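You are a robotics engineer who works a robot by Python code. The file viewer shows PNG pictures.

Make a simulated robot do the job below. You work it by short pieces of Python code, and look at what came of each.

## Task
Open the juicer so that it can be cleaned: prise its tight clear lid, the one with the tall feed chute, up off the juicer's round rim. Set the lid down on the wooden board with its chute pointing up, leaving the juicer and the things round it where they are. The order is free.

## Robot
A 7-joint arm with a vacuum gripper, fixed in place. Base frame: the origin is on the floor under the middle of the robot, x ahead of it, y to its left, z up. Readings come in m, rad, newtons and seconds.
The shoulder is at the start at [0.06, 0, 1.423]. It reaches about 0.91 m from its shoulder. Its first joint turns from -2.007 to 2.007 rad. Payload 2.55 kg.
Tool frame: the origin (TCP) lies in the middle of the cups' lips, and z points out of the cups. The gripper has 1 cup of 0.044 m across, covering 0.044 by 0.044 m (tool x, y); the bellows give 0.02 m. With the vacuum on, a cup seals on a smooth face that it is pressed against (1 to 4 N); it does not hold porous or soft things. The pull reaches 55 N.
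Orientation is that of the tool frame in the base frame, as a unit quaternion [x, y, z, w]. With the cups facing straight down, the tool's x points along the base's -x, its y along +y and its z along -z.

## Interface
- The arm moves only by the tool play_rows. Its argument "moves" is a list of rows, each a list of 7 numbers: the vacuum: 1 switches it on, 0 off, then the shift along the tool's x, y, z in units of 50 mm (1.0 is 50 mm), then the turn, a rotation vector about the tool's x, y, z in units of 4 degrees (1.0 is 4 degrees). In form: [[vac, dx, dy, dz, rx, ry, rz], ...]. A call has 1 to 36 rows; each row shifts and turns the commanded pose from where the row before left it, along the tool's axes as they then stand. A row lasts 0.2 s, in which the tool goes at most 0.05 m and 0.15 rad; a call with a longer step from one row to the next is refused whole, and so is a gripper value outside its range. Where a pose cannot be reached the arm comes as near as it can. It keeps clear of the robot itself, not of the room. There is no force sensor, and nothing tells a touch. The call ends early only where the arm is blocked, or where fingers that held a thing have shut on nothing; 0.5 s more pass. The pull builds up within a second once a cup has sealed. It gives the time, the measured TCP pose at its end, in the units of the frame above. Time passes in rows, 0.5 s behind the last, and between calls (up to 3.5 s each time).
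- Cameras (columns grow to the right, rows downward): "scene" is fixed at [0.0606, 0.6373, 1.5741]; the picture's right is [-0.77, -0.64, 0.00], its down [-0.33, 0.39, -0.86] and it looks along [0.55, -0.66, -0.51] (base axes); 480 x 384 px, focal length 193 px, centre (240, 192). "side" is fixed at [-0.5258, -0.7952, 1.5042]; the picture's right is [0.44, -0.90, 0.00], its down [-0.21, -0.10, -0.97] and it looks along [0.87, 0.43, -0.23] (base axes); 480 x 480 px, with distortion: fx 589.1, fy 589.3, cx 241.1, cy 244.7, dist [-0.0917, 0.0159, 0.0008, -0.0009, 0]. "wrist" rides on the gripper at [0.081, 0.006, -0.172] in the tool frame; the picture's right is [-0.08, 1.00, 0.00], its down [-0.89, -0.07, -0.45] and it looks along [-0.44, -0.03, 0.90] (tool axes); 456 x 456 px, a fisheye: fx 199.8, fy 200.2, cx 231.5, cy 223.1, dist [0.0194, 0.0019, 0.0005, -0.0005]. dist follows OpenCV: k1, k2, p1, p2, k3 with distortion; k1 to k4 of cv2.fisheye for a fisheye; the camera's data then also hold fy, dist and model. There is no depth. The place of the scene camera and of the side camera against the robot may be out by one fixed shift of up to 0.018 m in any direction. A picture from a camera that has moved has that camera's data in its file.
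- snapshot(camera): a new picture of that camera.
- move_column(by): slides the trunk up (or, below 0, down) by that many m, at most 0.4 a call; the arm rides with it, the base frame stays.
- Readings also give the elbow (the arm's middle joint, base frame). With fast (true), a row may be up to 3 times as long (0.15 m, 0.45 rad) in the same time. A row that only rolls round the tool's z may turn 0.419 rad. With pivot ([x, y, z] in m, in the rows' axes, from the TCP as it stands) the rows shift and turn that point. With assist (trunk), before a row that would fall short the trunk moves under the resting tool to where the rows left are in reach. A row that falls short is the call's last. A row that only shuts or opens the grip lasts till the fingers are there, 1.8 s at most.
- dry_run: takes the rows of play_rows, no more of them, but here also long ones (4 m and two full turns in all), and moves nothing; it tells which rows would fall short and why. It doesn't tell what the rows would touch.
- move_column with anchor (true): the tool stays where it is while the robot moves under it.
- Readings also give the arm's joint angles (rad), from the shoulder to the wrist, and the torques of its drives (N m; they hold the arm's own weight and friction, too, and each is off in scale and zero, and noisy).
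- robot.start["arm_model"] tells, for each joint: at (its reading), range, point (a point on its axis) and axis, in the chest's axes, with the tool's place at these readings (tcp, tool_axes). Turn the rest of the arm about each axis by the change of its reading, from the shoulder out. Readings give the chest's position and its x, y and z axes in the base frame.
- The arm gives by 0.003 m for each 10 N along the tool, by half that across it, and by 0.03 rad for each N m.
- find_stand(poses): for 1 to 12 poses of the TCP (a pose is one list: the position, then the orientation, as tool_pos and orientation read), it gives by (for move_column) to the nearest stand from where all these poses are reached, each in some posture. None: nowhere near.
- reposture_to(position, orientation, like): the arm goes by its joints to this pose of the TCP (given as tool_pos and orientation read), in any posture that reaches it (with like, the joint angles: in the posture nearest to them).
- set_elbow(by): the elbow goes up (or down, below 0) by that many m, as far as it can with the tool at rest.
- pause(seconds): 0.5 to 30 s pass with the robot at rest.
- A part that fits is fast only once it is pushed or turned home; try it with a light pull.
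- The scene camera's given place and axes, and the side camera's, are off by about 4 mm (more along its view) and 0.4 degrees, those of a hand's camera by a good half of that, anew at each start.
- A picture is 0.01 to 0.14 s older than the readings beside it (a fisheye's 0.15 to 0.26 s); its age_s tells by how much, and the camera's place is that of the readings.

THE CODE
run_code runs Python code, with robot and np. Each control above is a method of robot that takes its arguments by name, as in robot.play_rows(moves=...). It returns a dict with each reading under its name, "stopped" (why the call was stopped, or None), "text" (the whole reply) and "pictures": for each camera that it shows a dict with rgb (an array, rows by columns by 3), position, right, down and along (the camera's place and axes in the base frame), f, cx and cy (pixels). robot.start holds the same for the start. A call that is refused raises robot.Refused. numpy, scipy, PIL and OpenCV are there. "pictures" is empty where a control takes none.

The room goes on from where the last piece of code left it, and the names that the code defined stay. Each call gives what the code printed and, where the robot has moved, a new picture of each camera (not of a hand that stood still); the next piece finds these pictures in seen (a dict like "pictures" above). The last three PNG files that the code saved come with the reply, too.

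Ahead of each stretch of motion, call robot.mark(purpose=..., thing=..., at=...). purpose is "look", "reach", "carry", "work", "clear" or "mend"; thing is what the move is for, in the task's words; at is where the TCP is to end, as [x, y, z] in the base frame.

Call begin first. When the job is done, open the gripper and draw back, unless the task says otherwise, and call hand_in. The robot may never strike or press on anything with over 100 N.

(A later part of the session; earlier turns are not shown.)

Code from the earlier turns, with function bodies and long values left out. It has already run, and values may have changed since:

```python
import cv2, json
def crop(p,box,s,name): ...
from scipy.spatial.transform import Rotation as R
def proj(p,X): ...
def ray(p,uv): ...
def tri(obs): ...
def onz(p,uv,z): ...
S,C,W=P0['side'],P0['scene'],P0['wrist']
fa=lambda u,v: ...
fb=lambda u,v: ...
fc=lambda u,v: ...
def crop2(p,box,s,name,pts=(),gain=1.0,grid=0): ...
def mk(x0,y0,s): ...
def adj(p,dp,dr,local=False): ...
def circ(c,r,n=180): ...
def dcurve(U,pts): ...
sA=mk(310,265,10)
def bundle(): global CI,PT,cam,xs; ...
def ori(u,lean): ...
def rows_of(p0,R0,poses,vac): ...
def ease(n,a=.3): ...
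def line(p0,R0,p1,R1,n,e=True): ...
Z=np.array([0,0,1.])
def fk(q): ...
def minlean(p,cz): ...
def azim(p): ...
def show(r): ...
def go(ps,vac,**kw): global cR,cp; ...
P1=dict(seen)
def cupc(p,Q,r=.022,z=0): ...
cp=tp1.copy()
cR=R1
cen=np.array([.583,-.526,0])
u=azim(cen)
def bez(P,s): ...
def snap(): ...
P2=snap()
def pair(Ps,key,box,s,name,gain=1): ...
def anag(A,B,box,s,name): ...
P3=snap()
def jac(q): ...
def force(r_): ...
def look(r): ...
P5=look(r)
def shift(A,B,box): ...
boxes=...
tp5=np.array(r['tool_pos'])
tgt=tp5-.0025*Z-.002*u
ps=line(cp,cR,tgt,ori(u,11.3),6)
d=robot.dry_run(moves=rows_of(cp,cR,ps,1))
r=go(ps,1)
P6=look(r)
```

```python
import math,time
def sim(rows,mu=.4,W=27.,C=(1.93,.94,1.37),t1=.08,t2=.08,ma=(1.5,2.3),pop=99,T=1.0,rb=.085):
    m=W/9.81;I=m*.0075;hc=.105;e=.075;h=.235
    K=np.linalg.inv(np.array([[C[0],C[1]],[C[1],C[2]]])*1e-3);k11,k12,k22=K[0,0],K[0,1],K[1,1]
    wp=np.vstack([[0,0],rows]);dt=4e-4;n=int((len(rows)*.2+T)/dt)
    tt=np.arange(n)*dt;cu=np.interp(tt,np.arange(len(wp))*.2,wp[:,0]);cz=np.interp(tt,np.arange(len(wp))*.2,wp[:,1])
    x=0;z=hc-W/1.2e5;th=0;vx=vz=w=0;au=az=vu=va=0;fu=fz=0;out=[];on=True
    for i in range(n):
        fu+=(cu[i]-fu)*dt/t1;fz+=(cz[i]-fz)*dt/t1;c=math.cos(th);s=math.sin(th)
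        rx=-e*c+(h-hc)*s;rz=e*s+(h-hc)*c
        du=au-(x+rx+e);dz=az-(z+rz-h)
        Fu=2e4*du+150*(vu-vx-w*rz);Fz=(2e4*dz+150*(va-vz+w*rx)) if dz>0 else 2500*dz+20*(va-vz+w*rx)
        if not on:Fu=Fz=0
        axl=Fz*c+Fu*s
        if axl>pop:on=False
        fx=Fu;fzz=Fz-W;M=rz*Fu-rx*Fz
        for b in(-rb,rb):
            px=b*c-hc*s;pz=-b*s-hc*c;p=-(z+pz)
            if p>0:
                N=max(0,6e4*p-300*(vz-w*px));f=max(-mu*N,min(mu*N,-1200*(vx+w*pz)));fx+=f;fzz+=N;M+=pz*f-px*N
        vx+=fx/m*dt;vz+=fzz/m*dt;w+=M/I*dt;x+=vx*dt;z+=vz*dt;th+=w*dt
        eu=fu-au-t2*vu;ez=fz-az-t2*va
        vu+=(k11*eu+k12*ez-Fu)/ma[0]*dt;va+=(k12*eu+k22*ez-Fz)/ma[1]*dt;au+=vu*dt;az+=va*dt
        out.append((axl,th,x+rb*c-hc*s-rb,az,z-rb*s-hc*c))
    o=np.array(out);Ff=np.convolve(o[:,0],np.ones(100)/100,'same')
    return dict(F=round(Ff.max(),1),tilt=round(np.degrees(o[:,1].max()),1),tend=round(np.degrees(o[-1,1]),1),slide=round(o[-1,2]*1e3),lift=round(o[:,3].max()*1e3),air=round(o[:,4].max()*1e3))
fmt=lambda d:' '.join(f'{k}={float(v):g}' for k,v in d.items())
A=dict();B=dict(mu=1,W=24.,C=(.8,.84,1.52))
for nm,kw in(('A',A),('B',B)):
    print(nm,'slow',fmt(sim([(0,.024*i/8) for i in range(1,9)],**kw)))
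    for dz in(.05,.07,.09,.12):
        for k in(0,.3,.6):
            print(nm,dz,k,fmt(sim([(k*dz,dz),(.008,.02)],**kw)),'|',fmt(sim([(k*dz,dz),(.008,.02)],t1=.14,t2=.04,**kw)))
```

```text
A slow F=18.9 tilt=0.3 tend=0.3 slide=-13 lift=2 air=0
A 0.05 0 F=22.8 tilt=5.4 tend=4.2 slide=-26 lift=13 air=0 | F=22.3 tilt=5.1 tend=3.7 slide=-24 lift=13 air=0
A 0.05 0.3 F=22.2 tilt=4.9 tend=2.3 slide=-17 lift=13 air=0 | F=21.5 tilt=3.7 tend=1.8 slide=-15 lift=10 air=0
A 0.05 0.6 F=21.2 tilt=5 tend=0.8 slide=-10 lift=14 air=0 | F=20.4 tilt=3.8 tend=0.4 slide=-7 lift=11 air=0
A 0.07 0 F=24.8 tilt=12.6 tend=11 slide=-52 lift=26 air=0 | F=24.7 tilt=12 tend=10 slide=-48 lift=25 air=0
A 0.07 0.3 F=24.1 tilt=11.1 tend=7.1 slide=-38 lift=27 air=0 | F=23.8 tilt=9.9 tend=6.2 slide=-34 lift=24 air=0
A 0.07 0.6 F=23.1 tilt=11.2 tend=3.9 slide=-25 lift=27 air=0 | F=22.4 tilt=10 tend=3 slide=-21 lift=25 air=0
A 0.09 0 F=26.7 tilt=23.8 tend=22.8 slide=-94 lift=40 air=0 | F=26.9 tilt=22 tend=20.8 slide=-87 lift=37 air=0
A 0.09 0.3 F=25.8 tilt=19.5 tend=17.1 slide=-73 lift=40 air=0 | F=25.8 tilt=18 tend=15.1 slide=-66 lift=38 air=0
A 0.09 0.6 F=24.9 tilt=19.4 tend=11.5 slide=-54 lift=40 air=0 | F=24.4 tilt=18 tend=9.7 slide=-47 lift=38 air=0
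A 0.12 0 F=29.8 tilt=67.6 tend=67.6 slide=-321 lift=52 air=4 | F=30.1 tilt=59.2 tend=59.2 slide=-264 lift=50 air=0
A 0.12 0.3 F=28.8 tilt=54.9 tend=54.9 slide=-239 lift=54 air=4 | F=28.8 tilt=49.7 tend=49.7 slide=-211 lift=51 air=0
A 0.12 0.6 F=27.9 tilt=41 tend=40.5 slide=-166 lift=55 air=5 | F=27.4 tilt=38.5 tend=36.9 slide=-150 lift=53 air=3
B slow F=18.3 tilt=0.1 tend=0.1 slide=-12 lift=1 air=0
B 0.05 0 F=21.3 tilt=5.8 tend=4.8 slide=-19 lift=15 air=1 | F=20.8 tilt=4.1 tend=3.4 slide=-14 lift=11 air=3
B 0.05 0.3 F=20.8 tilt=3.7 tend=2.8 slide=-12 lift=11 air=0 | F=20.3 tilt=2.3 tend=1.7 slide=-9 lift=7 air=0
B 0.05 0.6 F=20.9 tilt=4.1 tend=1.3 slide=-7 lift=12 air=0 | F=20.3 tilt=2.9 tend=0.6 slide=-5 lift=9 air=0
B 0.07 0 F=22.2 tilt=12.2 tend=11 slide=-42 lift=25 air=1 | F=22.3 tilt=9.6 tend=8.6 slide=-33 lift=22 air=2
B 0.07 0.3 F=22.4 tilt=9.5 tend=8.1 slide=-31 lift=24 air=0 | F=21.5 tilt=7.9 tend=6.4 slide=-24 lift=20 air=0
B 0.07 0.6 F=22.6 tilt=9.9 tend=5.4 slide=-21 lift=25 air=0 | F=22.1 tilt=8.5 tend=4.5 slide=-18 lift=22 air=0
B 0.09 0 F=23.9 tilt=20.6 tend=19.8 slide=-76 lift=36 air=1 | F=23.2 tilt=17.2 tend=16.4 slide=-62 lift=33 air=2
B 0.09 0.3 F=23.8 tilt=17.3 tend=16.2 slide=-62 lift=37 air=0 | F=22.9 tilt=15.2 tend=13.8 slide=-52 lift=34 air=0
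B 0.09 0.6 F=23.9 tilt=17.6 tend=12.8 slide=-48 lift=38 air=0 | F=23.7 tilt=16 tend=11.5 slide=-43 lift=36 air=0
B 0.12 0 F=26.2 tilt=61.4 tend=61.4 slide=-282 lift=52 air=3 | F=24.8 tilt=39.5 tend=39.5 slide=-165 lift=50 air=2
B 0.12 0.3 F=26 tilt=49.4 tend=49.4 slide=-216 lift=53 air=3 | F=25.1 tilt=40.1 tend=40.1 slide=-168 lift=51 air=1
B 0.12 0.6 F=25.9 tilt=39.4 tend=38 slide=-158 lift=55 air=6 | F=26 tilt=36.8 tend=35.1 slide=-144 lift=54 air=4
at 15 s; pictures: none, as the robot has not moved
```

```python
t0=time.time()
for nm,kw in(('A',A),('B',B)):
    for dn in(.025,.05):
        for dz in(.03,.045):
            for k in(.4,.7):
                rows=[(-.4*dn*s,-dn*s) for s in(.5,1,1)]+[(k*dz,dz),(.008,.018)]
                print(nm,dn,dz,k,fmt(sim(rows,T=.7,**kw)),'|',fmt(sim(rows,t1=.14,t2=.04,T=.7,**kw)),'|',fmt(sim(rows,t1=.03,t2=.06,T=.7,**kw)))
print(time.time()-t0)
W1c=cam('W',P1['wrist'])
wl=[onz(W1c,uv,.905) for uv in((287,8),(293,50),(297,108))]
for w_ in wl: print('wall',w_.round(3),((w_-cen)@u).round(3),np.cross(u,w_-cen)[2].round(3))
```

```text
A 0.025 0.03 0.4 F=18.3 tilt=0 tend=0 slide=-1 lift=1 air=0 | F=14.6 tilt=0 tend=0 slide=-1 lift=1 air=0 | F=20.3 tilt=0.8 tend=0.1 slide=-4 lift=3 air=0
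A 0.025 0.03 0.7 F=16.2 tilt=0.2 tend=0 slide=0 lift=1 air=0 | F=14.6 tilt=0.1 tend=0 slide=0 lift=1 air=0 | F=17.9 tilt=1.1 tend=0 slide=-1 lift=4 air=0
A 0.025 0.045 0.4 F=21 tilt=2.2 tend=0.3 slide=-8 lift=7 air=0 | F=19.5 tilt=0.2 tend=0.1 slide=-3 lift=1 air=0 | F=23.5 tilt=5 tend=1.8 slide=-15 lift=14 air=0
A 0.025 0.045 0.7 F=19.5 tilt=2.5 tend=0 slide=-2 lift=7 air=0 | F=16.7 tilt=1 tend=0 slide=-1 lift=3 air=0 | F=21.4 tilt=5.2 tend=0.1 slide=-7 lift=14 air=0
A 0.05 0.03 0.4 F=17.5 tilt=0.1 tend=0 slide=-1 lift=1 air=0 | F=14.6 tilt=0 tend=0 slide=0 lift=1 air=0 | F=20.3 tilt=0.6 tend=0.1 slide=-4 lift=2 air=0
A 0.05 0.03 0.7 F=15.5 tilt=0.2 tend=0 slide=0 lift=1 air=0 | F=14.7 tilt=0.1 tend=0 slide=0 lift=1 air=0 | F=18 tilt=1.2 tend=0 slide=-1 lift=4 air=0
A 0.05 0.045 0.4 F=20.5 tilt=1.5 tend=0.1 slide=-6 lift=5 air=0 | F=17.3 tilt=0.1 tend=0 slide=-1 lift=1 air=0 | F=23.3 tilt=4.8 tend=1.6 slide=-14 lift=13 air=0
A 0.05 0.045 0.7 F=19.1 tilt=1.9 tend=0 slide=-1 lift=6 air=0 | F=15 tilt=0.2 tend=0 slide=0 lift=1 air=0 | F=21.3 tilt=5 tend=0.1 slide=-6 lift=14 air=0
B 0.025 0.03 0.4 F=17.5 tilt=0.1 tend=0 slide=-1 lift=1 air=0 | F=13.8 tilt=0 tend=0 slide=-1 lift=1 air=0 | F=19.9 tilt=0.2 tend=0.1 slide=-2 lift=1 air=0
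B 0.025 0.03 0.7 F=14.8 tilt=0.9 tend=0 slide=0 lift=3 air=0 | F=14 tilt=0.4 tend=0 slide=0 lift=1 air=0 | F=18.3 tilt=1.6 tend=0 slide=-1 lift=5 air=0
B 0.025 0.045 0.4 F=20.4 tilt=1.3 tend=0.6 slide=-4 lift=4 air=0 | F=18.6 tilt=0 tend=0 slide=-2 lift=1 air=0 | F=22.1 tilt=3.6 tend=2.2 slide=-10 lift=10 air=0
B 0.025 0.045 0.7 F=19.5 tilt=2.5 tend=0 slide=-1 lift=8 air=0 | F=16.8 tilt=1.8 tend=0 slide=0 lift=6 air=0 | F=21.2 tilt=5 tend=1.2 slide=-6 lift=14 air=0
B 0.05 0.03 0.4 F=16.9 tilt=0.1 tend=0 slide=-1 lift=1 air=0 | F=13.2 tilt=0 tend=0 slide=-1 lift=1 air=0 | F=19.7 tilt=0.1 tend=0 slide=-2 lift=1 air=0
B 0.05 0.03 0.7 F=15.2 tilt=0.8 tend=0 slide=0 lift=3 air=0 | F=14.3 tilt=0.2 tend=-0 slide=0 lift=1 air=0 | F=18.8 tilt=1.6 tend=0 slide=0 lift=5 air=0
B 0.05 0.045 0.4 F=19.8 tilt=0.5 tend=0.1 slide=-2 lift=2 air=0 | F=16.7 tilt=0.1 tend=0 slide=-1 lift=1 air=0 | F=21.8 tilt=3.5 tend=2.1 slide=-9 lift=10 air=0
B 0.05 0.045 0.7 F=19.2 tilt=2.2 tend=0 slide=-1 lift=7 air=0 | F=15.7 tilt=1.4 tend=-0 slide=0 lift=4 air=0 | F=21.2 tilt=5.1 tend=1.2 slide=-6 lift=14 air=0
1.4107041358947754
wall [ 0.975 -0.337  0.905] 0.143 0.411
wall [ 0.884 -0.428  0.905] 0.143 0.282
wall [ 0.774 -0.536  0.905] 0.142 0.129
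at 15 s; pictures: none, as the robot has not moved
```

```python
PS=[dict(mu=mu,W=W_,C=C_,t1=t1,t2=t2) for mu,W_,C_ in((.4,27.,(1.93,.94,1.37)),(.9,24.,(.9,.84,1.5))) for t1,t2 in((.08,.08),(.14,.04),(.03,.07))]
def vsim(ROWS,PS=PS,T=.6,rb=.085,ma=(1.5,2.3),hist=False):
    n0=len(ROWS);rep=lambda f:np.repeat([f(p) for p in PS],n0)
    mu=rep(lambda p:p['mu']);W=rep(lambda p:p['W']);t1=rep(lambda p:p['t1']);t2=rep(lambda p:p['t2'])
    Kf=lambda p:np.linalg.inv(np.array([[p['C'][0],p['C'][1]],[p['C'][1],p['C'][2]]])*1e-3)
    k11=rep(lambda p:Kf(p)[0,0]);k12=rep(lambda p:Kf(p)[0,1]);k22=rep(lambda p:Kf(p)[1,1])
    wp=np.concatenate([np.zeros((n0,1,2)),ROWS,ROWS[:,-1:]],1);wp=np.tile(wp,(len(PS),1,1));nr=ROWS.shape[1]
    m=W/9.81;I=m*.0075;hc=.105;e=.075;h=.235;dt=5e-4;zz=lambda:np.zeros(len(W))
    x,th,vx,vz,w,au,az,vu,va,fu,fz,Ff,Fm,tm,um,Pm=[zz() for _ in range(16)];z=hc-W/1.2e5;H=[]
    for i in range(int((nr*.2+T)/dt)):
        t=min(i*dt/.2,nr);j=int(t);cc=wp[:,j]+(wp[:,j+1]-wp[:,j])*(t-j)
        fu+=(cc[:,0]-fu)*dt/t1;fz+=(cc[:,1]-fz)*dt/t1;c=np.cos(th);s=np.sin(th)
        rx=-e*c+(h-hc)*s;rz=e*s+(h-hc)*c;du=au-(x+rx+e);dz=az-(z+rz-h);dv=va-vz+w*rx
        Fu=2e4*du+150*(vu-vx-w*rz);Fz=np.where(dz>0,2e4*dz+150*dv,2500*dz+20*dv)
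        fx=Fu.copy();fzz=Fz-W;M=rz*Fu-rx*Fz
        for b in(-rb,rb):
            px=b*c-hc*s;pz=-b*s-hc*c;p=-(z+pz);N=np.where(p>0,np.maximum(0,6e4*p-300*(vz-w*px)),0);f=np.clip(-1000*(vx+w*pz),-mu*N,mu*N);fx+=f;fzz+=N;M+=pz*f-px*N
        vx+=fx/m*dt;vz+=fzz/m*dt;w+=M/I*dt;x+=vx*dt;z+=vz*dt;th+=w*dt
        eu=fu-au-t2*vu;ez=fz-az-t2*va
        vu+=(k11*eu+k12*ez-Fu)/ma[0]*dt;va+=(k12*eu+k22*ez-Fz)/ma[1]*dt;au+=vu*dt;az+=va*dt
        Ff+=(Fz*c+Fu*s-Ff)*dt/.025;Fm=np.maximum(Fm,Ff);tm=np.maximum(tm,abs(th));um=np.maximum(um,au);Pm=np.minimum(Pm,Ff)
        if hist and i%100==0:H.append((Ff.copy(),th.copy()))
    o=np.array([Fm,np.degrees(tm),(x+rb*c-hc*s-rb)*1e3,um*1e3,-Pm]).reshape(5,len(PS),n0)
    return (o,np.array(H)) if hist else o
rng=np.random.default_rng(0);mean=np.array([[.035,.05],[-.01,-.02],[.035,.06],[0,0]]);sd=np.full((4,2),.025)
t0=time.time()
for it in range(14):
    X=mean+sd*rng.normal(size=(250,4,2));X[...,1]=np.clip(X[...,1],-.04,.075);X[...,0]=np.clip(X[...,0],-.06,.06)
    Rw=np.concatenate([X,np.tile([[[.008,.015]]],(250,1,1))],1);o=vsim(Rw)
    sc=o[0].mean(0)-np.maximum(0,o[1].max(0)-11)-.3*np.maximum(0,-o[2].min(0)-15)-.3*np.maximum(0,o[3].max(0)-30)
    i=np.argsort(-sc)[:25];mean=X[i].mean(0);sd=X[i].std(0)*1.15+.0005
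print(time.time()-t0,X[i[0]].round(3));print(o[:,:,i[0]].round(1))
Sc=cam('S',S);Cc=cam('C',C);Wc=cam('W',W)
print('jug base',tri([(Sc,(295.5,408.5)),(Cc,fb(432,765)),(W1c,(177,176))]))
```

```text
12.945642948150635 [[ 0.024  0.067]
 [-0.011 -0.04 ]
 [ 0.015 -0.034]
 [-0.02  -0.032]]
[[ 23.1  22.4  24.7  21.7  20.9  22.9]
 [  6.9   5.1  11.    5.9   4.   10.9]
 [ -6.8  -6.3  -6.7  -4.4  -1.7 -14.7]
 [  2.8   0.4   6.   11.4   9.2  22.1]
 [ 32.7  27.4  39.8  37.1  31.8  42.8]]
jug base (array([ 0.46359909, -0.42212028,  0.90606318]), [array([-2.1,  2.3]), array([-0.6, -0.7]), array([0.6, 1.2])])
at 15 s; pictures: none, as the robot has not moved
```

```python
cen2=cen-.0143*u;ZT=1.2665
def pt(x,z,c=None): return (cen2 if c is None else c)+x*u+z*Z
def ori2(lean,roll=-180,d=None): return ori(u if d is None else d,lean)*R.from_rotvec([0,0,np.radians(roll)])
for x,z in((-.09,1.2),(-.085,1.28),(-.05,1.31),(-.008,1.295),(.018,1.175)): print(x,z,minlean(pt(x,z),1.4225))
p0=cp.copy();x0=(p0-cen2)@u;end=pt(-.008,1.295)
ps=[(cp,cR)]*2
ss=ease(31,.2)
for s in ss:
    p=bez([p0,pt(x0-.012,1.19),pt(-.10,1.28),pt(-.10,1.335),pt(-.03,1.325),end],s)
    ps.append((p,ori2(11.3+(30-11.3)*(1-(1-s)**1.3 if s<1 else 1),-180*s)))
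rw=np.array(rows_of(cp,cR,ps,0));print(np.linalg.norm(rw[:,1:4],axis=1).max(),np.linalg.norm(rw[:,4:],axis=1).max())
def clear(p,Q):
    X=np.vstack([cupc(p,Q),cupc(p,Q,.027,-.128),p+Q.apply([[-.05,.018,-.128],[-.05,-.018,-.128]])])
    dr=np.hypot(*(X-cen2)[:,:2].T)-.045;dz=X[:,2]-ZT
    return np.hypot(np.maximum(dr,0),np.maximum(dz,0)).min()
print([round(clear(*x)*1e3) for x in ps])
d=robot.dry_run(moves=rw.tolist());print(d['text'])
if d['text'].startswith('every') and min(clear(*x) for x in ps[4:])>.003:
    robot.mark(purpose='reach',thing="the lid's feed chute",at=[float(x) for x in pt(.018,1.178)])
    r=go(ps,0);force(r)
    def look(r,c=None):
        c=cen2 if c is None else c
        P=snap();tp=np.array(r['tool_pos']);Q=R.from_quat(r['orientation'])
        ov=[circ(CI[k][:3]+c-cen,CI[k][3],90) for k in CI]+[cupc(tp,Q)]
        crop2(cam('W',P['wrist']),(80,60,380,360),4,'b.png',ov,gain=1.4)
        crop2(cam('S',P['side']),(295,175,445,325),7,'c.png',ov);return P
    P7=look(r);r7=r
```

```text
-0.09 1.2 (np.float64(10.8), array([ 0.79,  1.11, -0.23,  1.11, -0.  ,  0.96, -0.  ]))
-0.085 1.28 (np.float64(16.1), array([ 0.79,  0.94, -0.23,  1.19, -0.  ,  0.96, -0.  ]))
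-0.05 1.31 (np.float64(21.5), array([ 0.79,  0.97, -0.22,  1.06, -0.  ,  0.96, -0.  ]))
-0.008 1.295 (np.float64(25.2), array([ 0.79,  1.12, -0.22,  0.85, -0.  ,  0.96, -0.  ]))
0.018 1.175 (np.float64(24.2), array([ 0.79,  1.49, -0.22,  0.49, -0.  ,  0.96, -0.  ]))
0.270765786835319 1.8291031758079093
[2, 2, 2, 3, 4, 6, 8, 10, 13, 15, 17, 19, 20, 21, 21, 24, 30, 36, 42, 46, 49, 50, 48, 44, 40, 36, 32, 28, 25, 22, 19, 18, 18]
every row is in reach
{'stopped': None, 'time': 22.1, 'tool_pos': [0.5681, -0.5093, 1.2933], 'orientation': [-0.371, 0.892, -0.239, 0.097], 'joint angles': [0.787, 0.969, -0.14, 1.044, -0.002, 0.745, -1.574], 'joint torques': [-0.14, -17.75, -11.38, -6.07, 0.0, -0.61, 0.09], 'chest position': [0.0015, -0.0001, 1.4227]}
err [ 0.0008  0.0009 -0.0017] [-0.1   0.25  0.24]
 F [-2.1  1.3  0.5] along u -2.4 [-0.04  0.07  0.02 -0.19 -0.15  0.19  0.07]
at 22 s; pictures: scene, wrist, side, b.png, c.png
```

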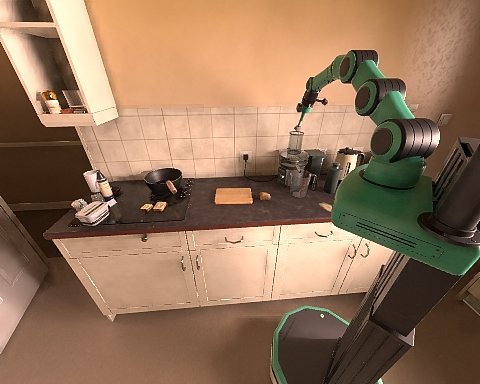

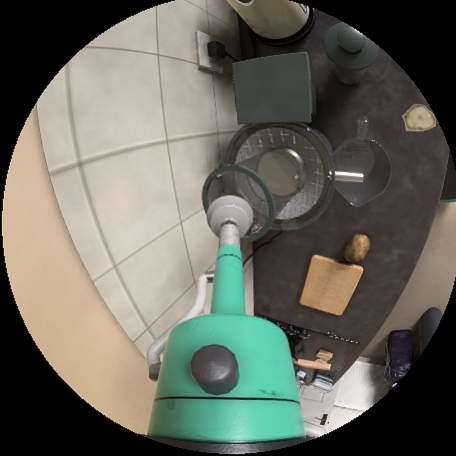

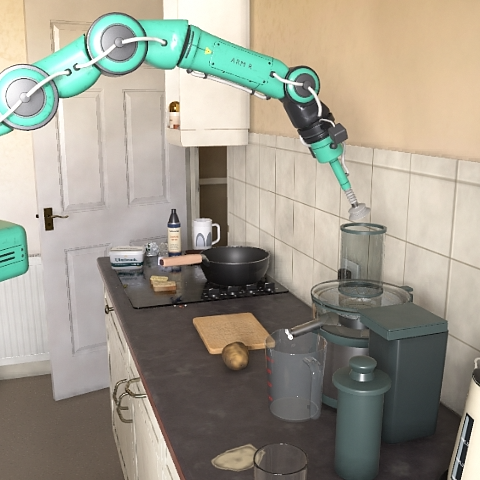

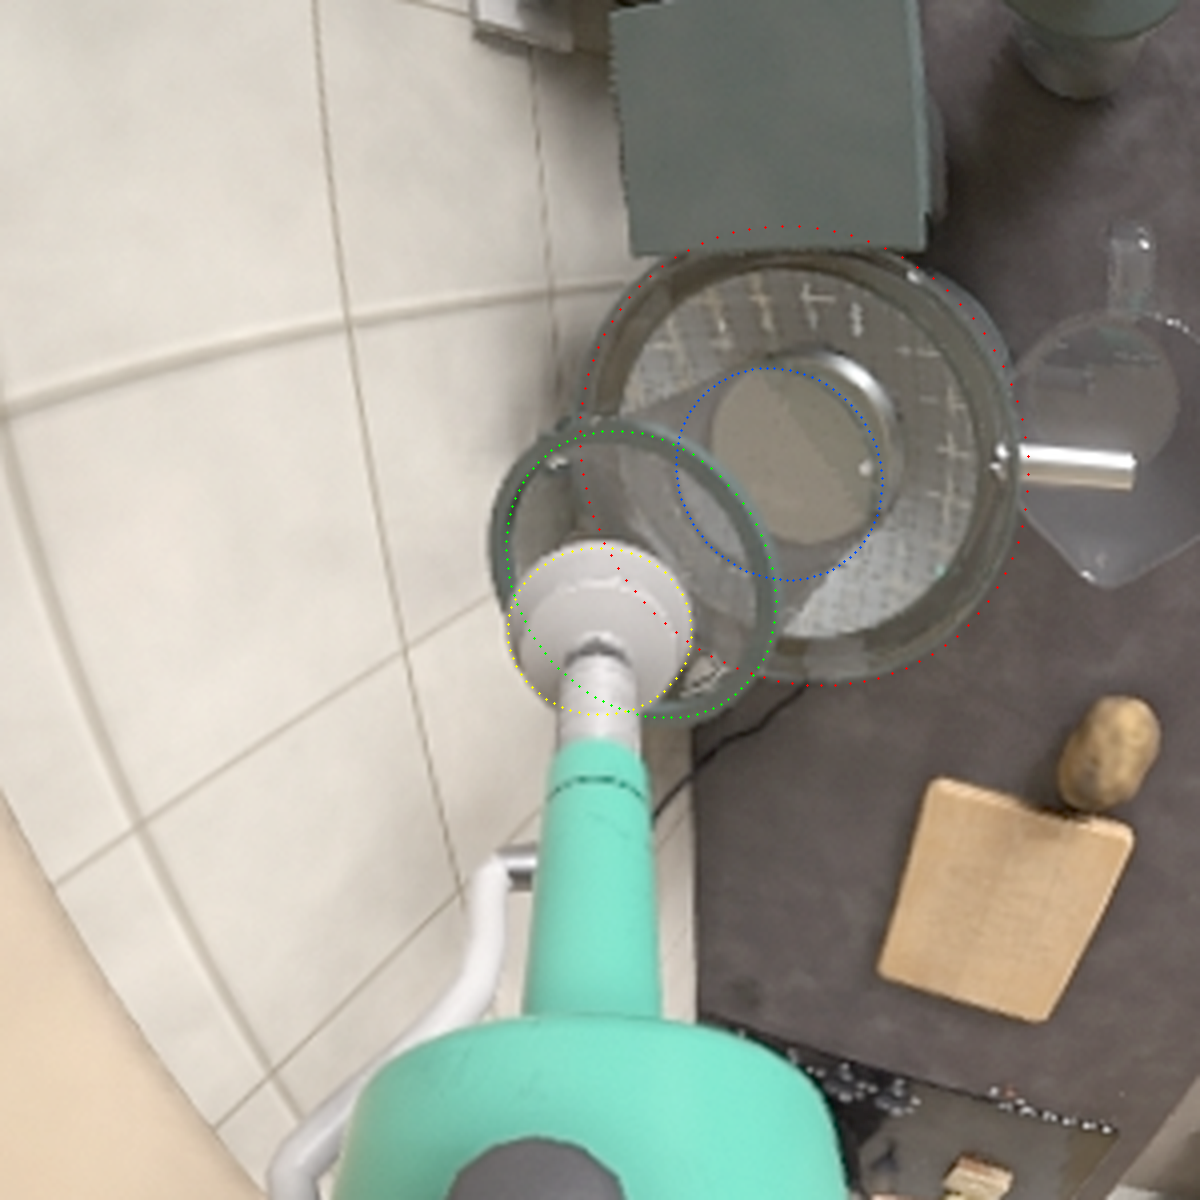

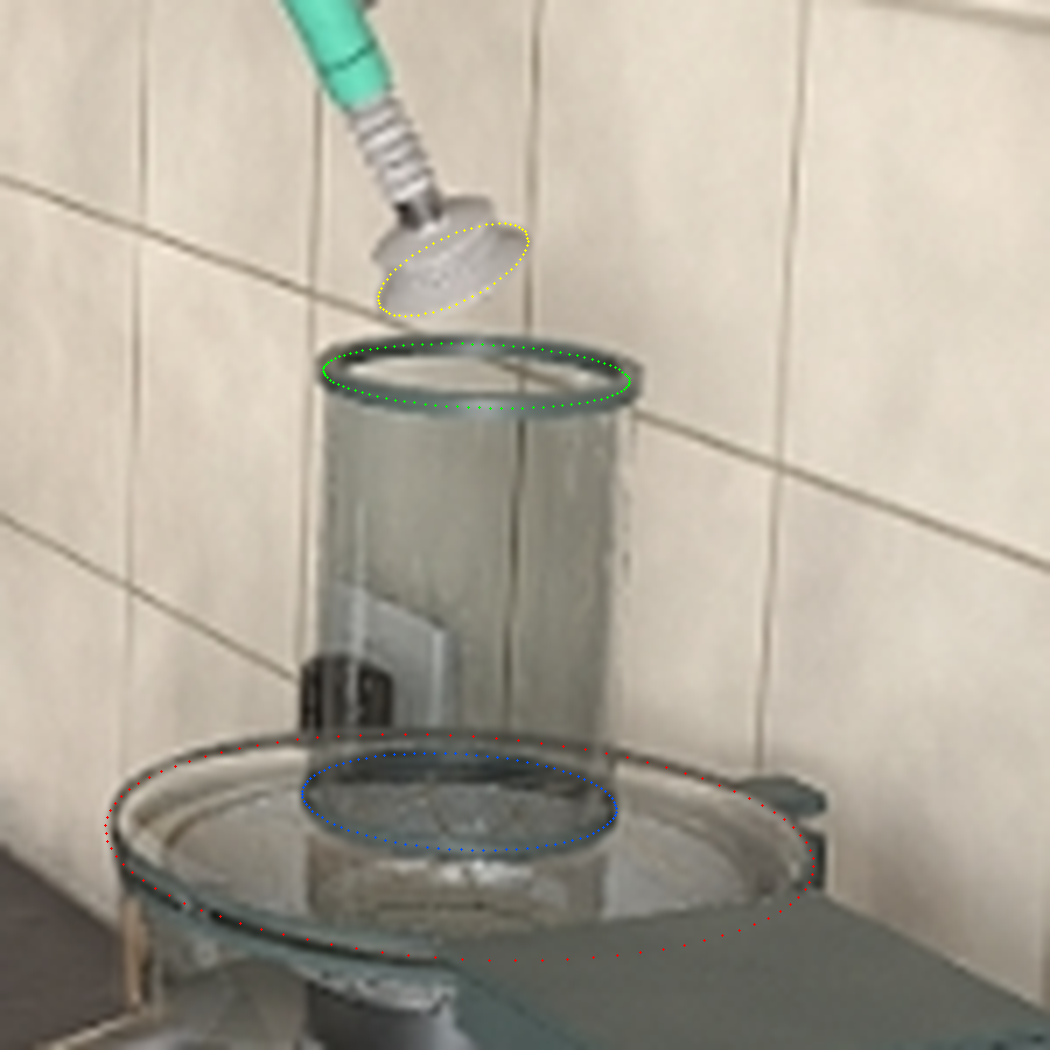

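```python
S1c=cam('S',P1['side']);wh=mk(170,200,6)
for a,b in(((540,435),(505,328)),((850,650),(520,620)),((1085,365),(905,235))):
    X,e=tri([(S1c,sA([a])[0]),(W1c,wh([b])[0])]);print('hood',X.round(3),'u',((X-cen)@u).round(3),'v',np.cross(u,X-cen)[2].round(3),e)
cen2=cen2+.002*u
cp=np.array(r['tool_pos']);cR=R.from_quat(r['orientation']);p0=cp.copy()
ps=[(bez([p0,pt(-.004,1.26),pt(.004,1.225),pt(.015,1.187)],s),ori2(30-2.5*s)) for s in ease(12,.3)]
d=robot.dry_run(moves=rows_of(cp,cR,ps,0));print(d['text'])
if d['text'].startswith('every'):
    robot.mark(purpose='reach',thing="the lid's feed chute",at=[float(x) for x in ps[-1][0]])
    r=go(ps,0);force(r);P8=look(r);r8=r
    for k,b in boxes.items(): print(k,[shift(P1['side'],P['side'],b) for P in(P7,P8)])
```

```text
hood [ 0.48  -0.546  1.135] u -0.058 v -0.087 [array([-0.9,  0.5]), array([1.2, 0.4])]
hood [ 0.407 -0.62   1.134] u -0.057 v -0.192 [array([ 0.3, -0.2]), array([-0.3, -0.1])]
hood [ 0.56  -0.63   1.134] u 0.057 v -0.09 [array([-1.2,  1.2]), array([1.7, 0.7])]
every row is in reach
{'stopped': None, 'time': 25.0, 'tool_pos': [0.5836, -0.5279, 1.189], 'orientation': [-0.37, 0.898, -0.219, 0.093], 'joint angles': [0.791, 1.26, -0.129, 0.787, 0.005, 0.742, -1.574], 'joint torques': [-0.27, -19.13, -11.84, -6.0, -0.04, -0.54, 0.13], 'chest position': [0.0016, -0.0002, 1.4227]}
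err [-0.0013  0.      0.002 ] [ 0.18 -0.22 -0.  ]
 F [-0.4 -0.6 -1.5] along u 0.2 [-0.05 -0.14  0.2   0.   -0.21 -0.1   0.11]
ctopL [(-6.125, 0.625, 0.96), (-6.375, 0.5, 0.83)]
ctopR [(-6.0, 0.375, 0.97), (-6.0, 0.375, 0.97)]
collarR [(-5.875, 0.625, 0.98), (-5.875, 0.625, 0.98)]
tab [(-6.0, 0.5, 0.96), (-6.0, 0.5, 0.96)]
rimL [(-6.125, 0.75, 0.95), (-6.125, 0.75, 0.95)]
rimF [(-6.0, 0.875, 0.95), (-6.0, 0.875, 0.95)]
spout [(-0.875, -1.0, 0.81), (-1.125, -0.875, 0.81)]
hoodC [(-6.5, 1.25, 0.85), (-6.5, 1.25, 0.85)]
hoodR [(-6.0, 0.75, 0.96), (-6.0, 0.75, 0.96)]
band [(-6.0, 0.875, 0.8), (-6.0, 0.875, 0.8)]
at 25 s; pictures: scene, wrist, side, b.png, c.png
```

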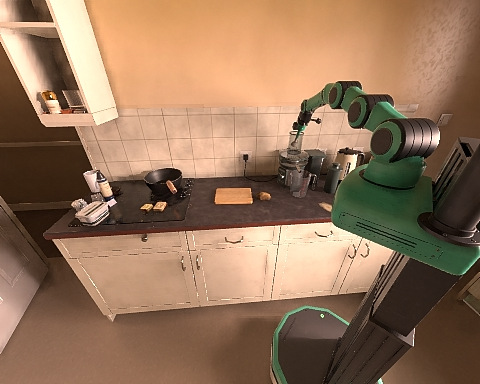

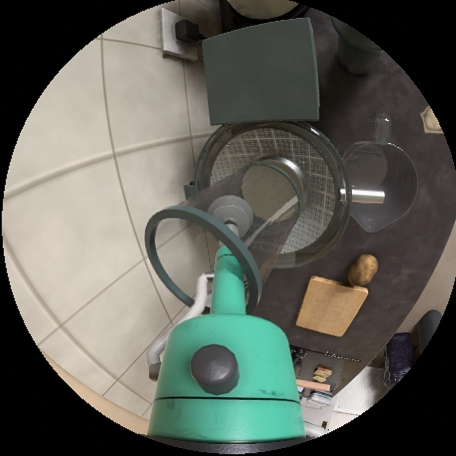

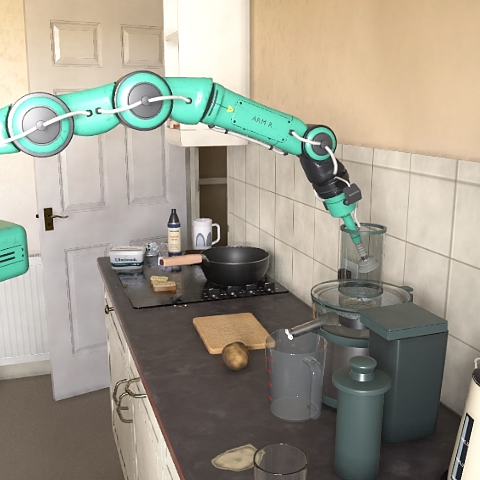

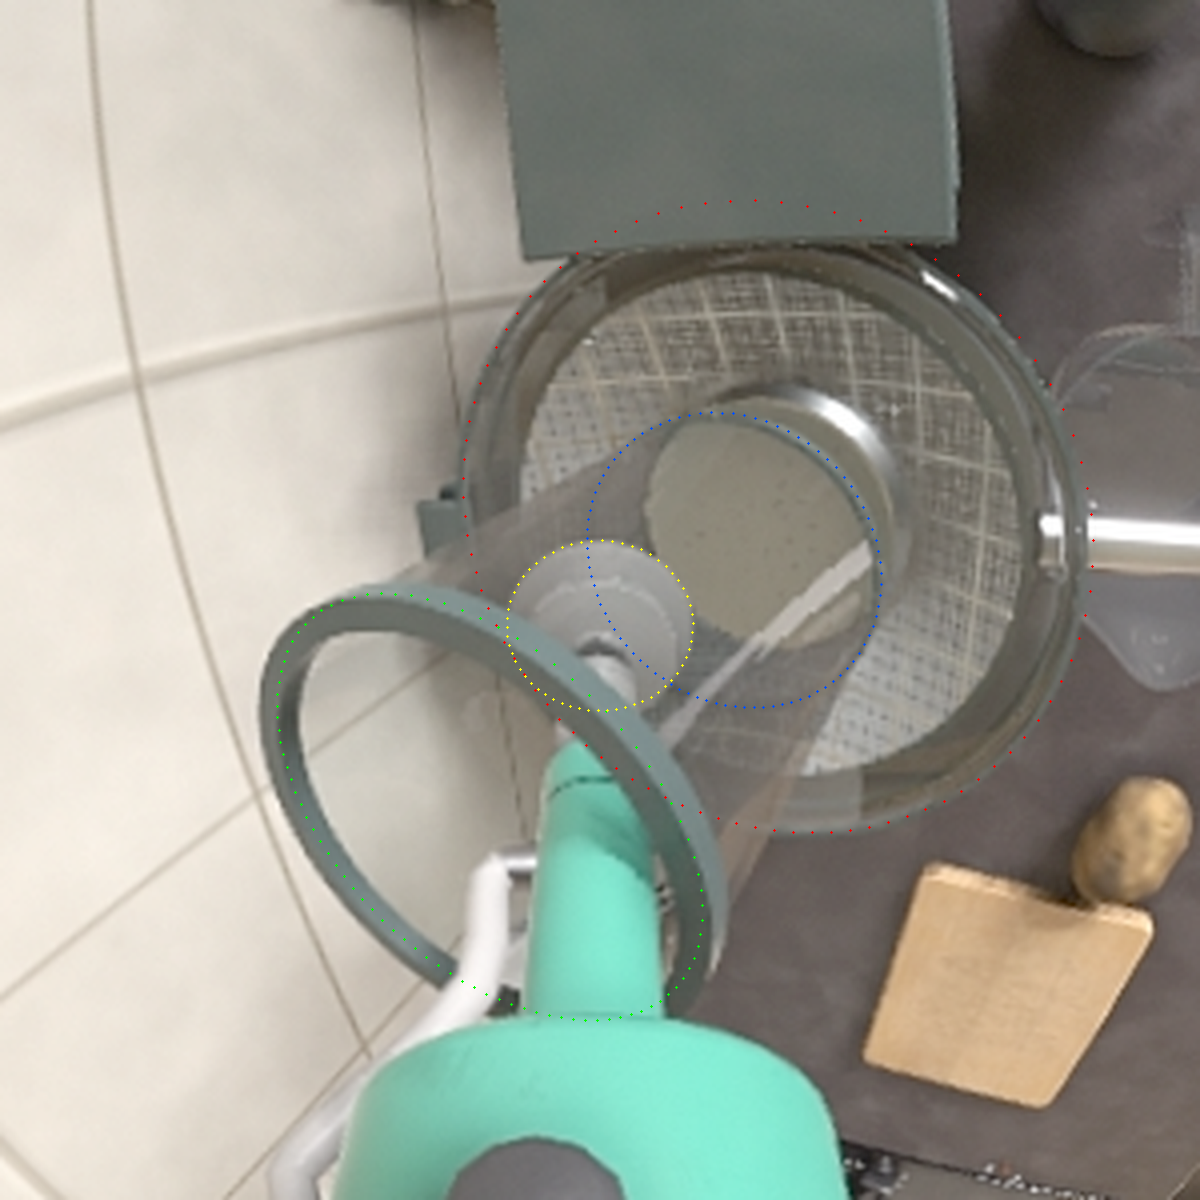

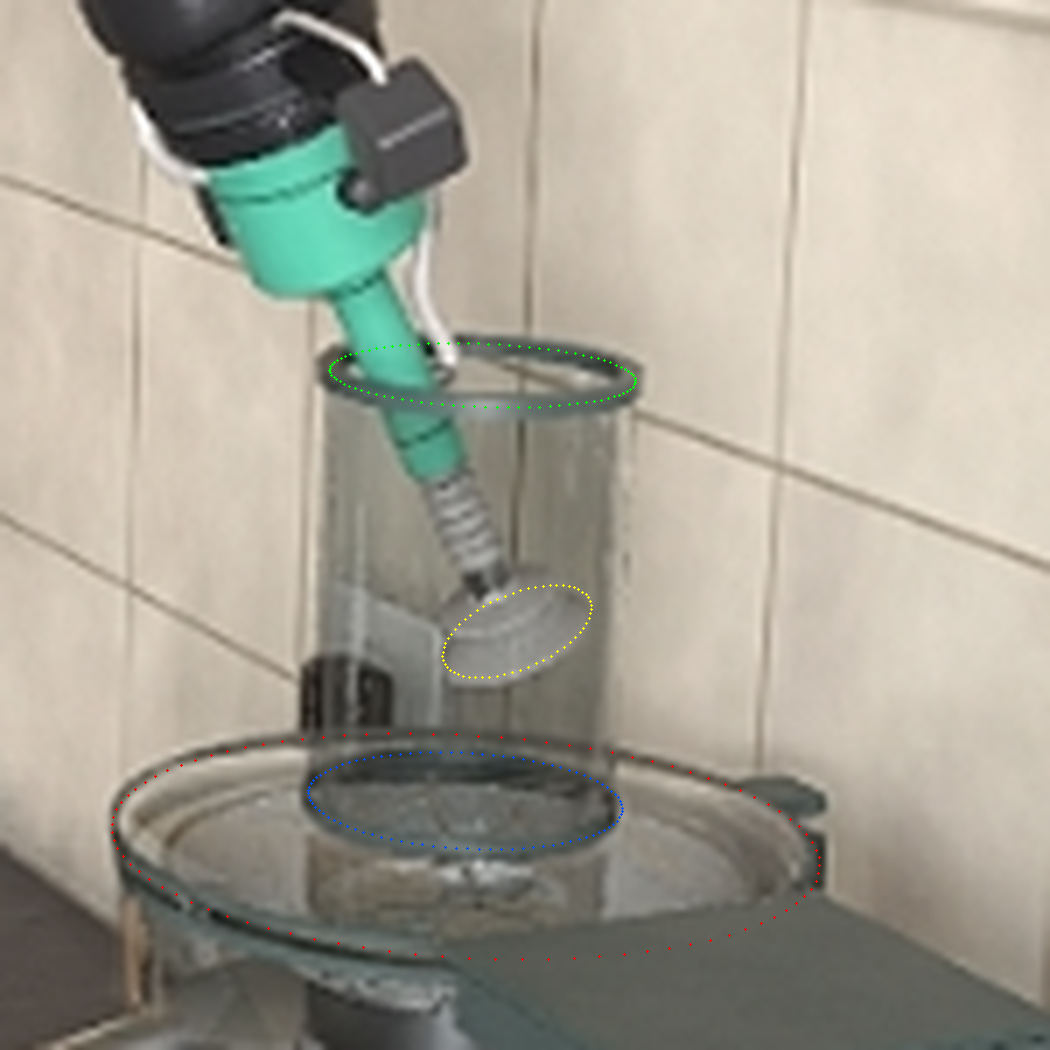

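```python
vv=np.cross(Z,u)
def wrench(r_,base=None):
    base=r8 if base is None else base
    q=np.array(r_['joint angles']);J=jac(q);dt=np.array(r_['joint torques'])-np.array(base['joint torques'])
    o=pt(0,1.132)-np.array(r_['tool_pos'])
    A_=np.array([J.T@np.r_[u,np.cross(o,u)],J.T@np.r_[Z,np.cross(o,Z)],J.T@np.r_[0,0,0,-vv]]).T
    ii=[1,2,3,5];s=np.linalg.lstsq(A_[ii],dt[ii],rcond=None)[0];s2=np.linalg.lstsq(A_[ii][:,1:],dt[ii],rcond=None)[0]
    tp=np.array(r_['tool_pos']);az=R.from_quat(r_['orientation']).apply([0,0,1])
    print('dt',dt.round(2),'on lid H,F,M',s.round(1),'if H=0',s2.round(1))
    print('x %.4f v %.4f z %.4f lean %.1f'%((tp-cen2)@u,(tp-cen2)@vv,tp[2],np.degrees(np.arctan2(az@u,-az[2]))))
del boxes['spout']
def shifts(P):
    print({k:shift(P1['side'],P['side'],b) for k,b in boxes.items()})
way=[(.0165,1.1845,28),(.0185,1.183,28.8),(.021,1.183,30),(.024,1.1845,31.2),(.027,1.187,32.1),(.029,1.189,32.7)]
ps=[(pt(x,z),ori2(L)) for x,z,L in way]
d=robot.dry_run(moves=rows_of(cp,cR,ps,0));print(d['text'])
robot.mark(purpose='work',thing="the juicer's clear lid",at=[float(x) for x in ps[-1][0]])
r=go(ps,0);wrench(r);P9=look(r);shifts(P9)
```

```text
every row is in reach
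{'stopped': None, 'time': 26.5, 'tool_pos': [0.5909, -0.5358, 1.1861], 'orientation': [-0.367, 0.888, -0.257, 0.106], 'joint angles': [0.791, 1.218, -0.093, 0.86, 0.003, 0.59, -1.574], 'joint torques': [-0.29, -22.04, -15.63, -9.66, -0.03, -2.44, 0.07], 'chest position': [0.0006, -0.0005, 1.4229]}
err [-0.0039  0.002  -0.0029] [0.29 0.32 0.05]
dt [-0.02 -2.91 -3.79 -3.66  0.01 -1.9  -0.06] on lid H,F,M [14.7  1.7 -2.5] if H=0 [2.1 2.1]
x 0.0248 v -0.0013 z 1.1861 lean 32.3
{'ctopL': (-6.375, 0.375, 0.83), 'ctopR': (-6.0, 0.375, 0.97), 'collarR': (-5.875, 0.625, 0.98), 'tab': (-6.0, 0.5, 0.96), 'rimL': (-6.125, 0.75, 0.95), 'rimF': (-5.75, 1.0, 0.96), 'hoodC': (-6.5, 1.25, 0.85), 'hoodR': (-6.0, 0.75, 0.96), 'band': (-6.0, 0.875, 0.8)}
at 26 s; pictures: scene, wrist, side, b.png, c.png
```

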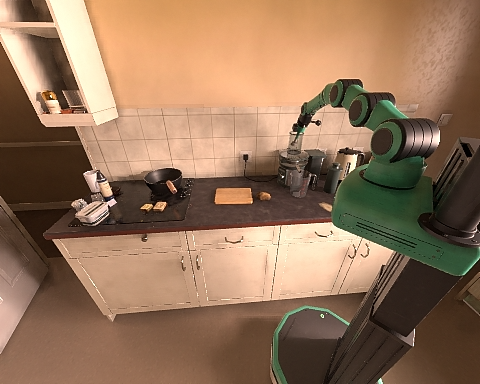

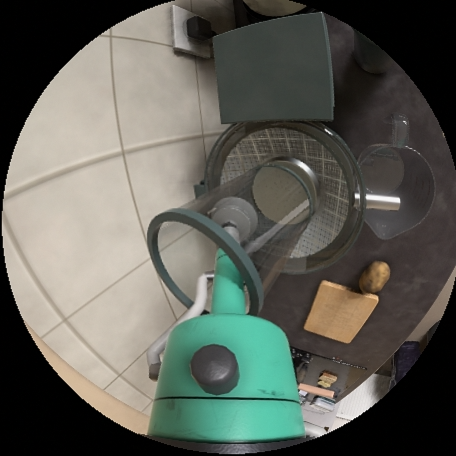

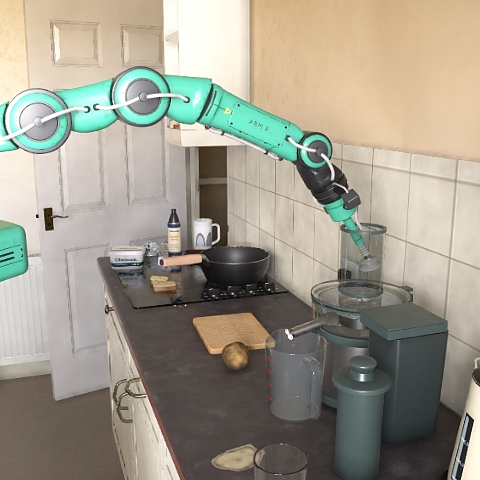

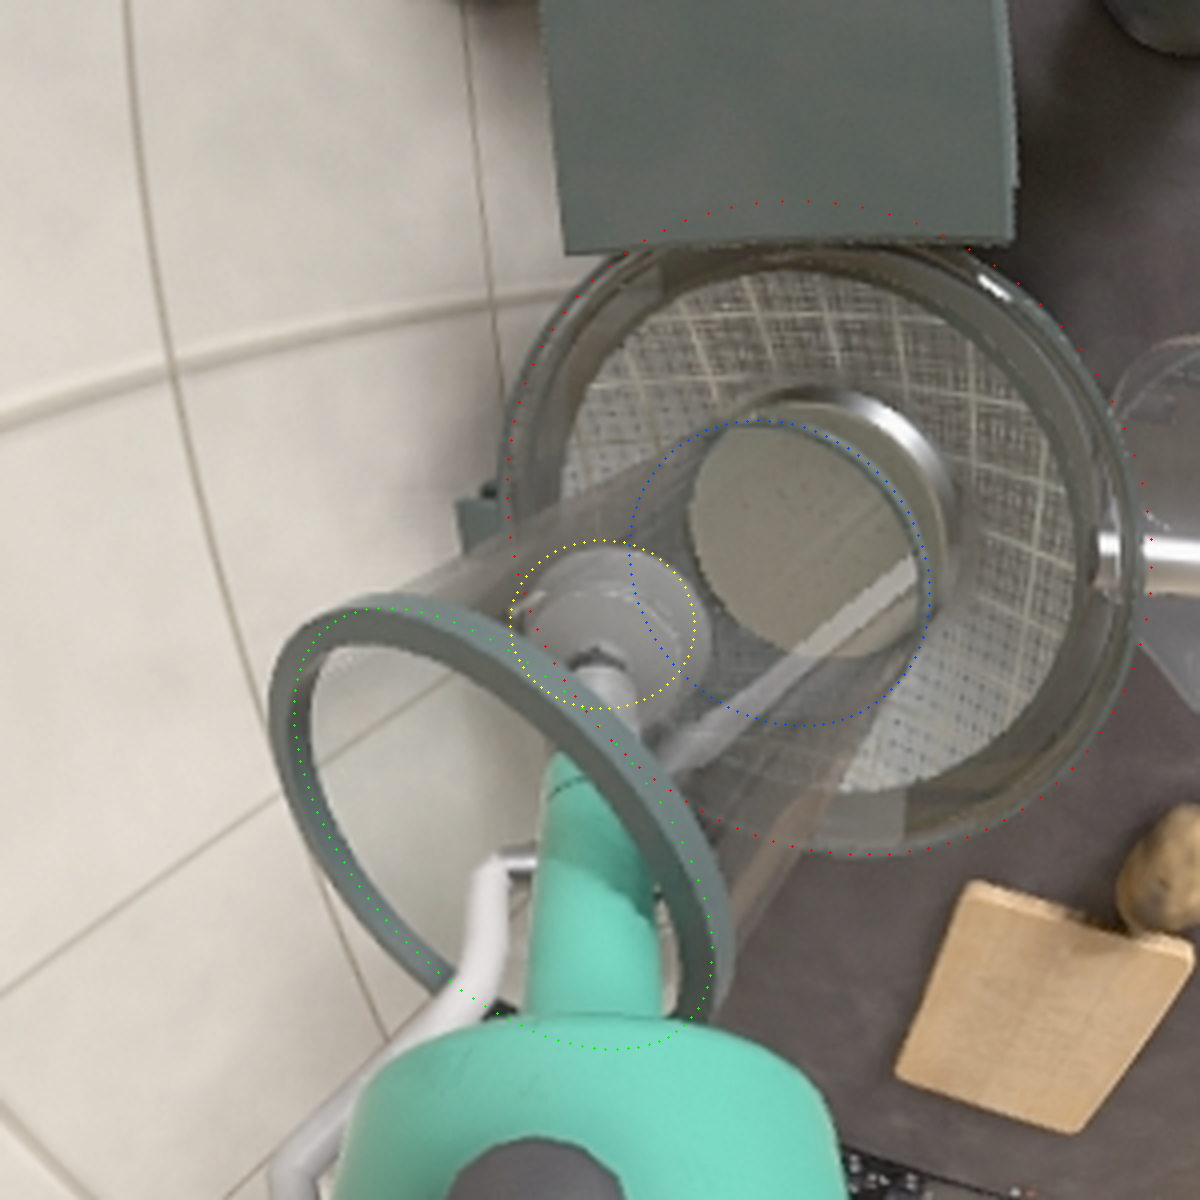

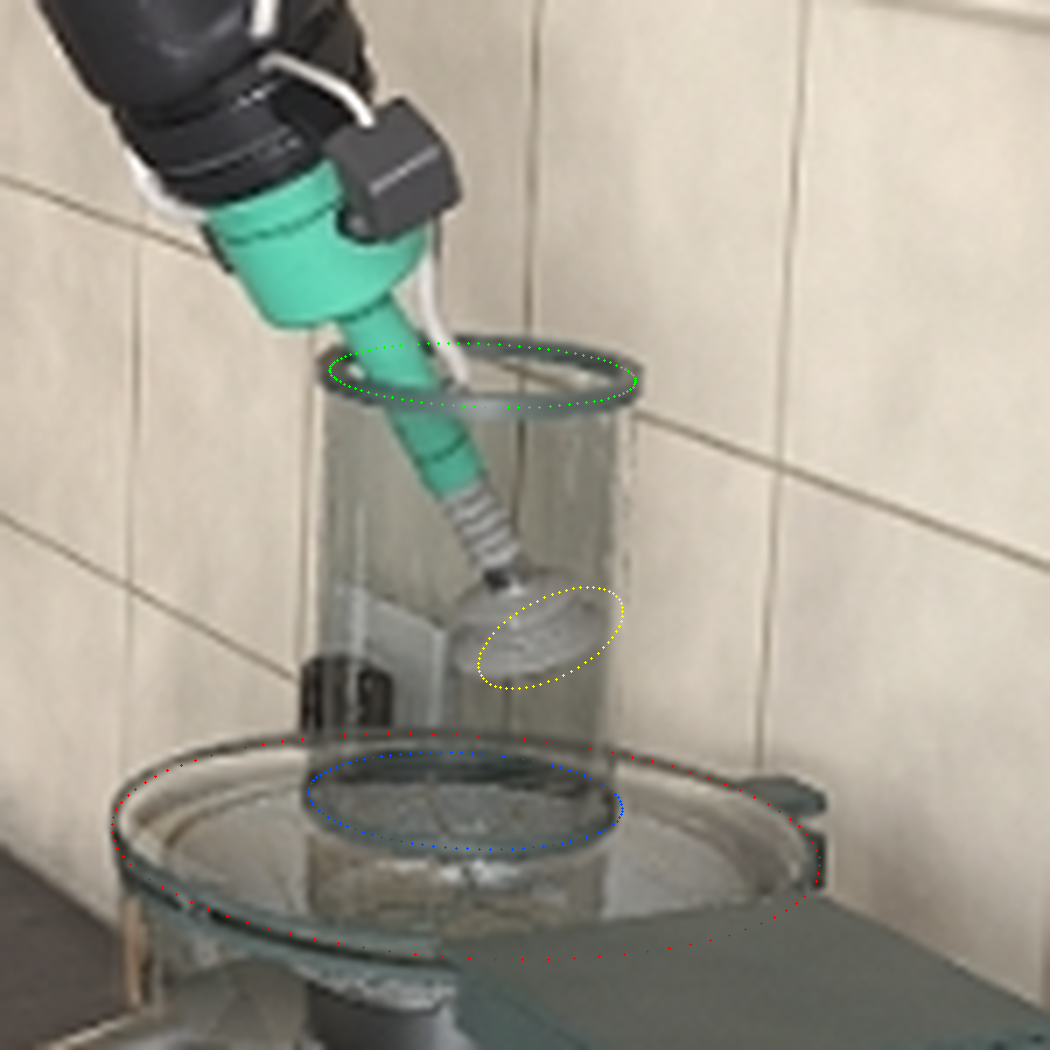

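```python
def lever(x,z,L,n=4):
    global r
    ps=line(cp,cR,pt(x,z),ori2(L),n,False)
    d=robot.dry_run(moves=rows_of(cp,cR,ps,0));print(d['text'])
    robot.mark(purpose='work',thing="the juicer's clear lid",at=[float(x) for x in ps[-1][0]])
    r=go(ps,0);wrench(r);P=look(r);shifts(P);return P
P10=lever(.037,1.191,37.2)
```

```text
every row is in reach
{'stopped': None, 'time': 27.7, 'tool_pos': [0.5941, -0.5385, 1.186], 'orientation': [-0.363, 0.881, -0.28, 0.12], 'joint angles': [0.792, 1.178, -0.065, 0.923, 0.017, 0.485, -1.587], 'joint torques': [0.15, -22.63, -16.73, -10.63, 0.01, -3.44, 0.07], 'chest position': [0.0001, -0.0, 1.4229]}
err [-0.0063  0.005  -0.005 ] [1.57 0.9  0.08]
dt [ 0.42 -3.5  -4.89 -4.63  0.05 -2.9  -0.06] on lid H,F,M [15.5  1.  -1.5] if H=0 [1.6 3.2]
x 0.0290 v -0.0009 z 1.1860 lean 35.5
{'ctopL': (-5.0, 0.125, 0.69), 'ctopR': (-4.875, 0.25, 0.97), 'collarR': (-5.125, 0.625, 0.97), 'tab': (-5.125, 0.75, 0.96), 'rimL': (-5.5, 0.25, 0.96), 'rimF': (-6.0, 0.25, 0.91), 'hoodC': (-5.75, 0.875, 0.82), 'hoodR': (-5.375, 0.75, 0.97), 'band': (-5.75, 0.25, 0.81)}
at 28 s; pictures: scene, wrist, side, b.png, c.png
```

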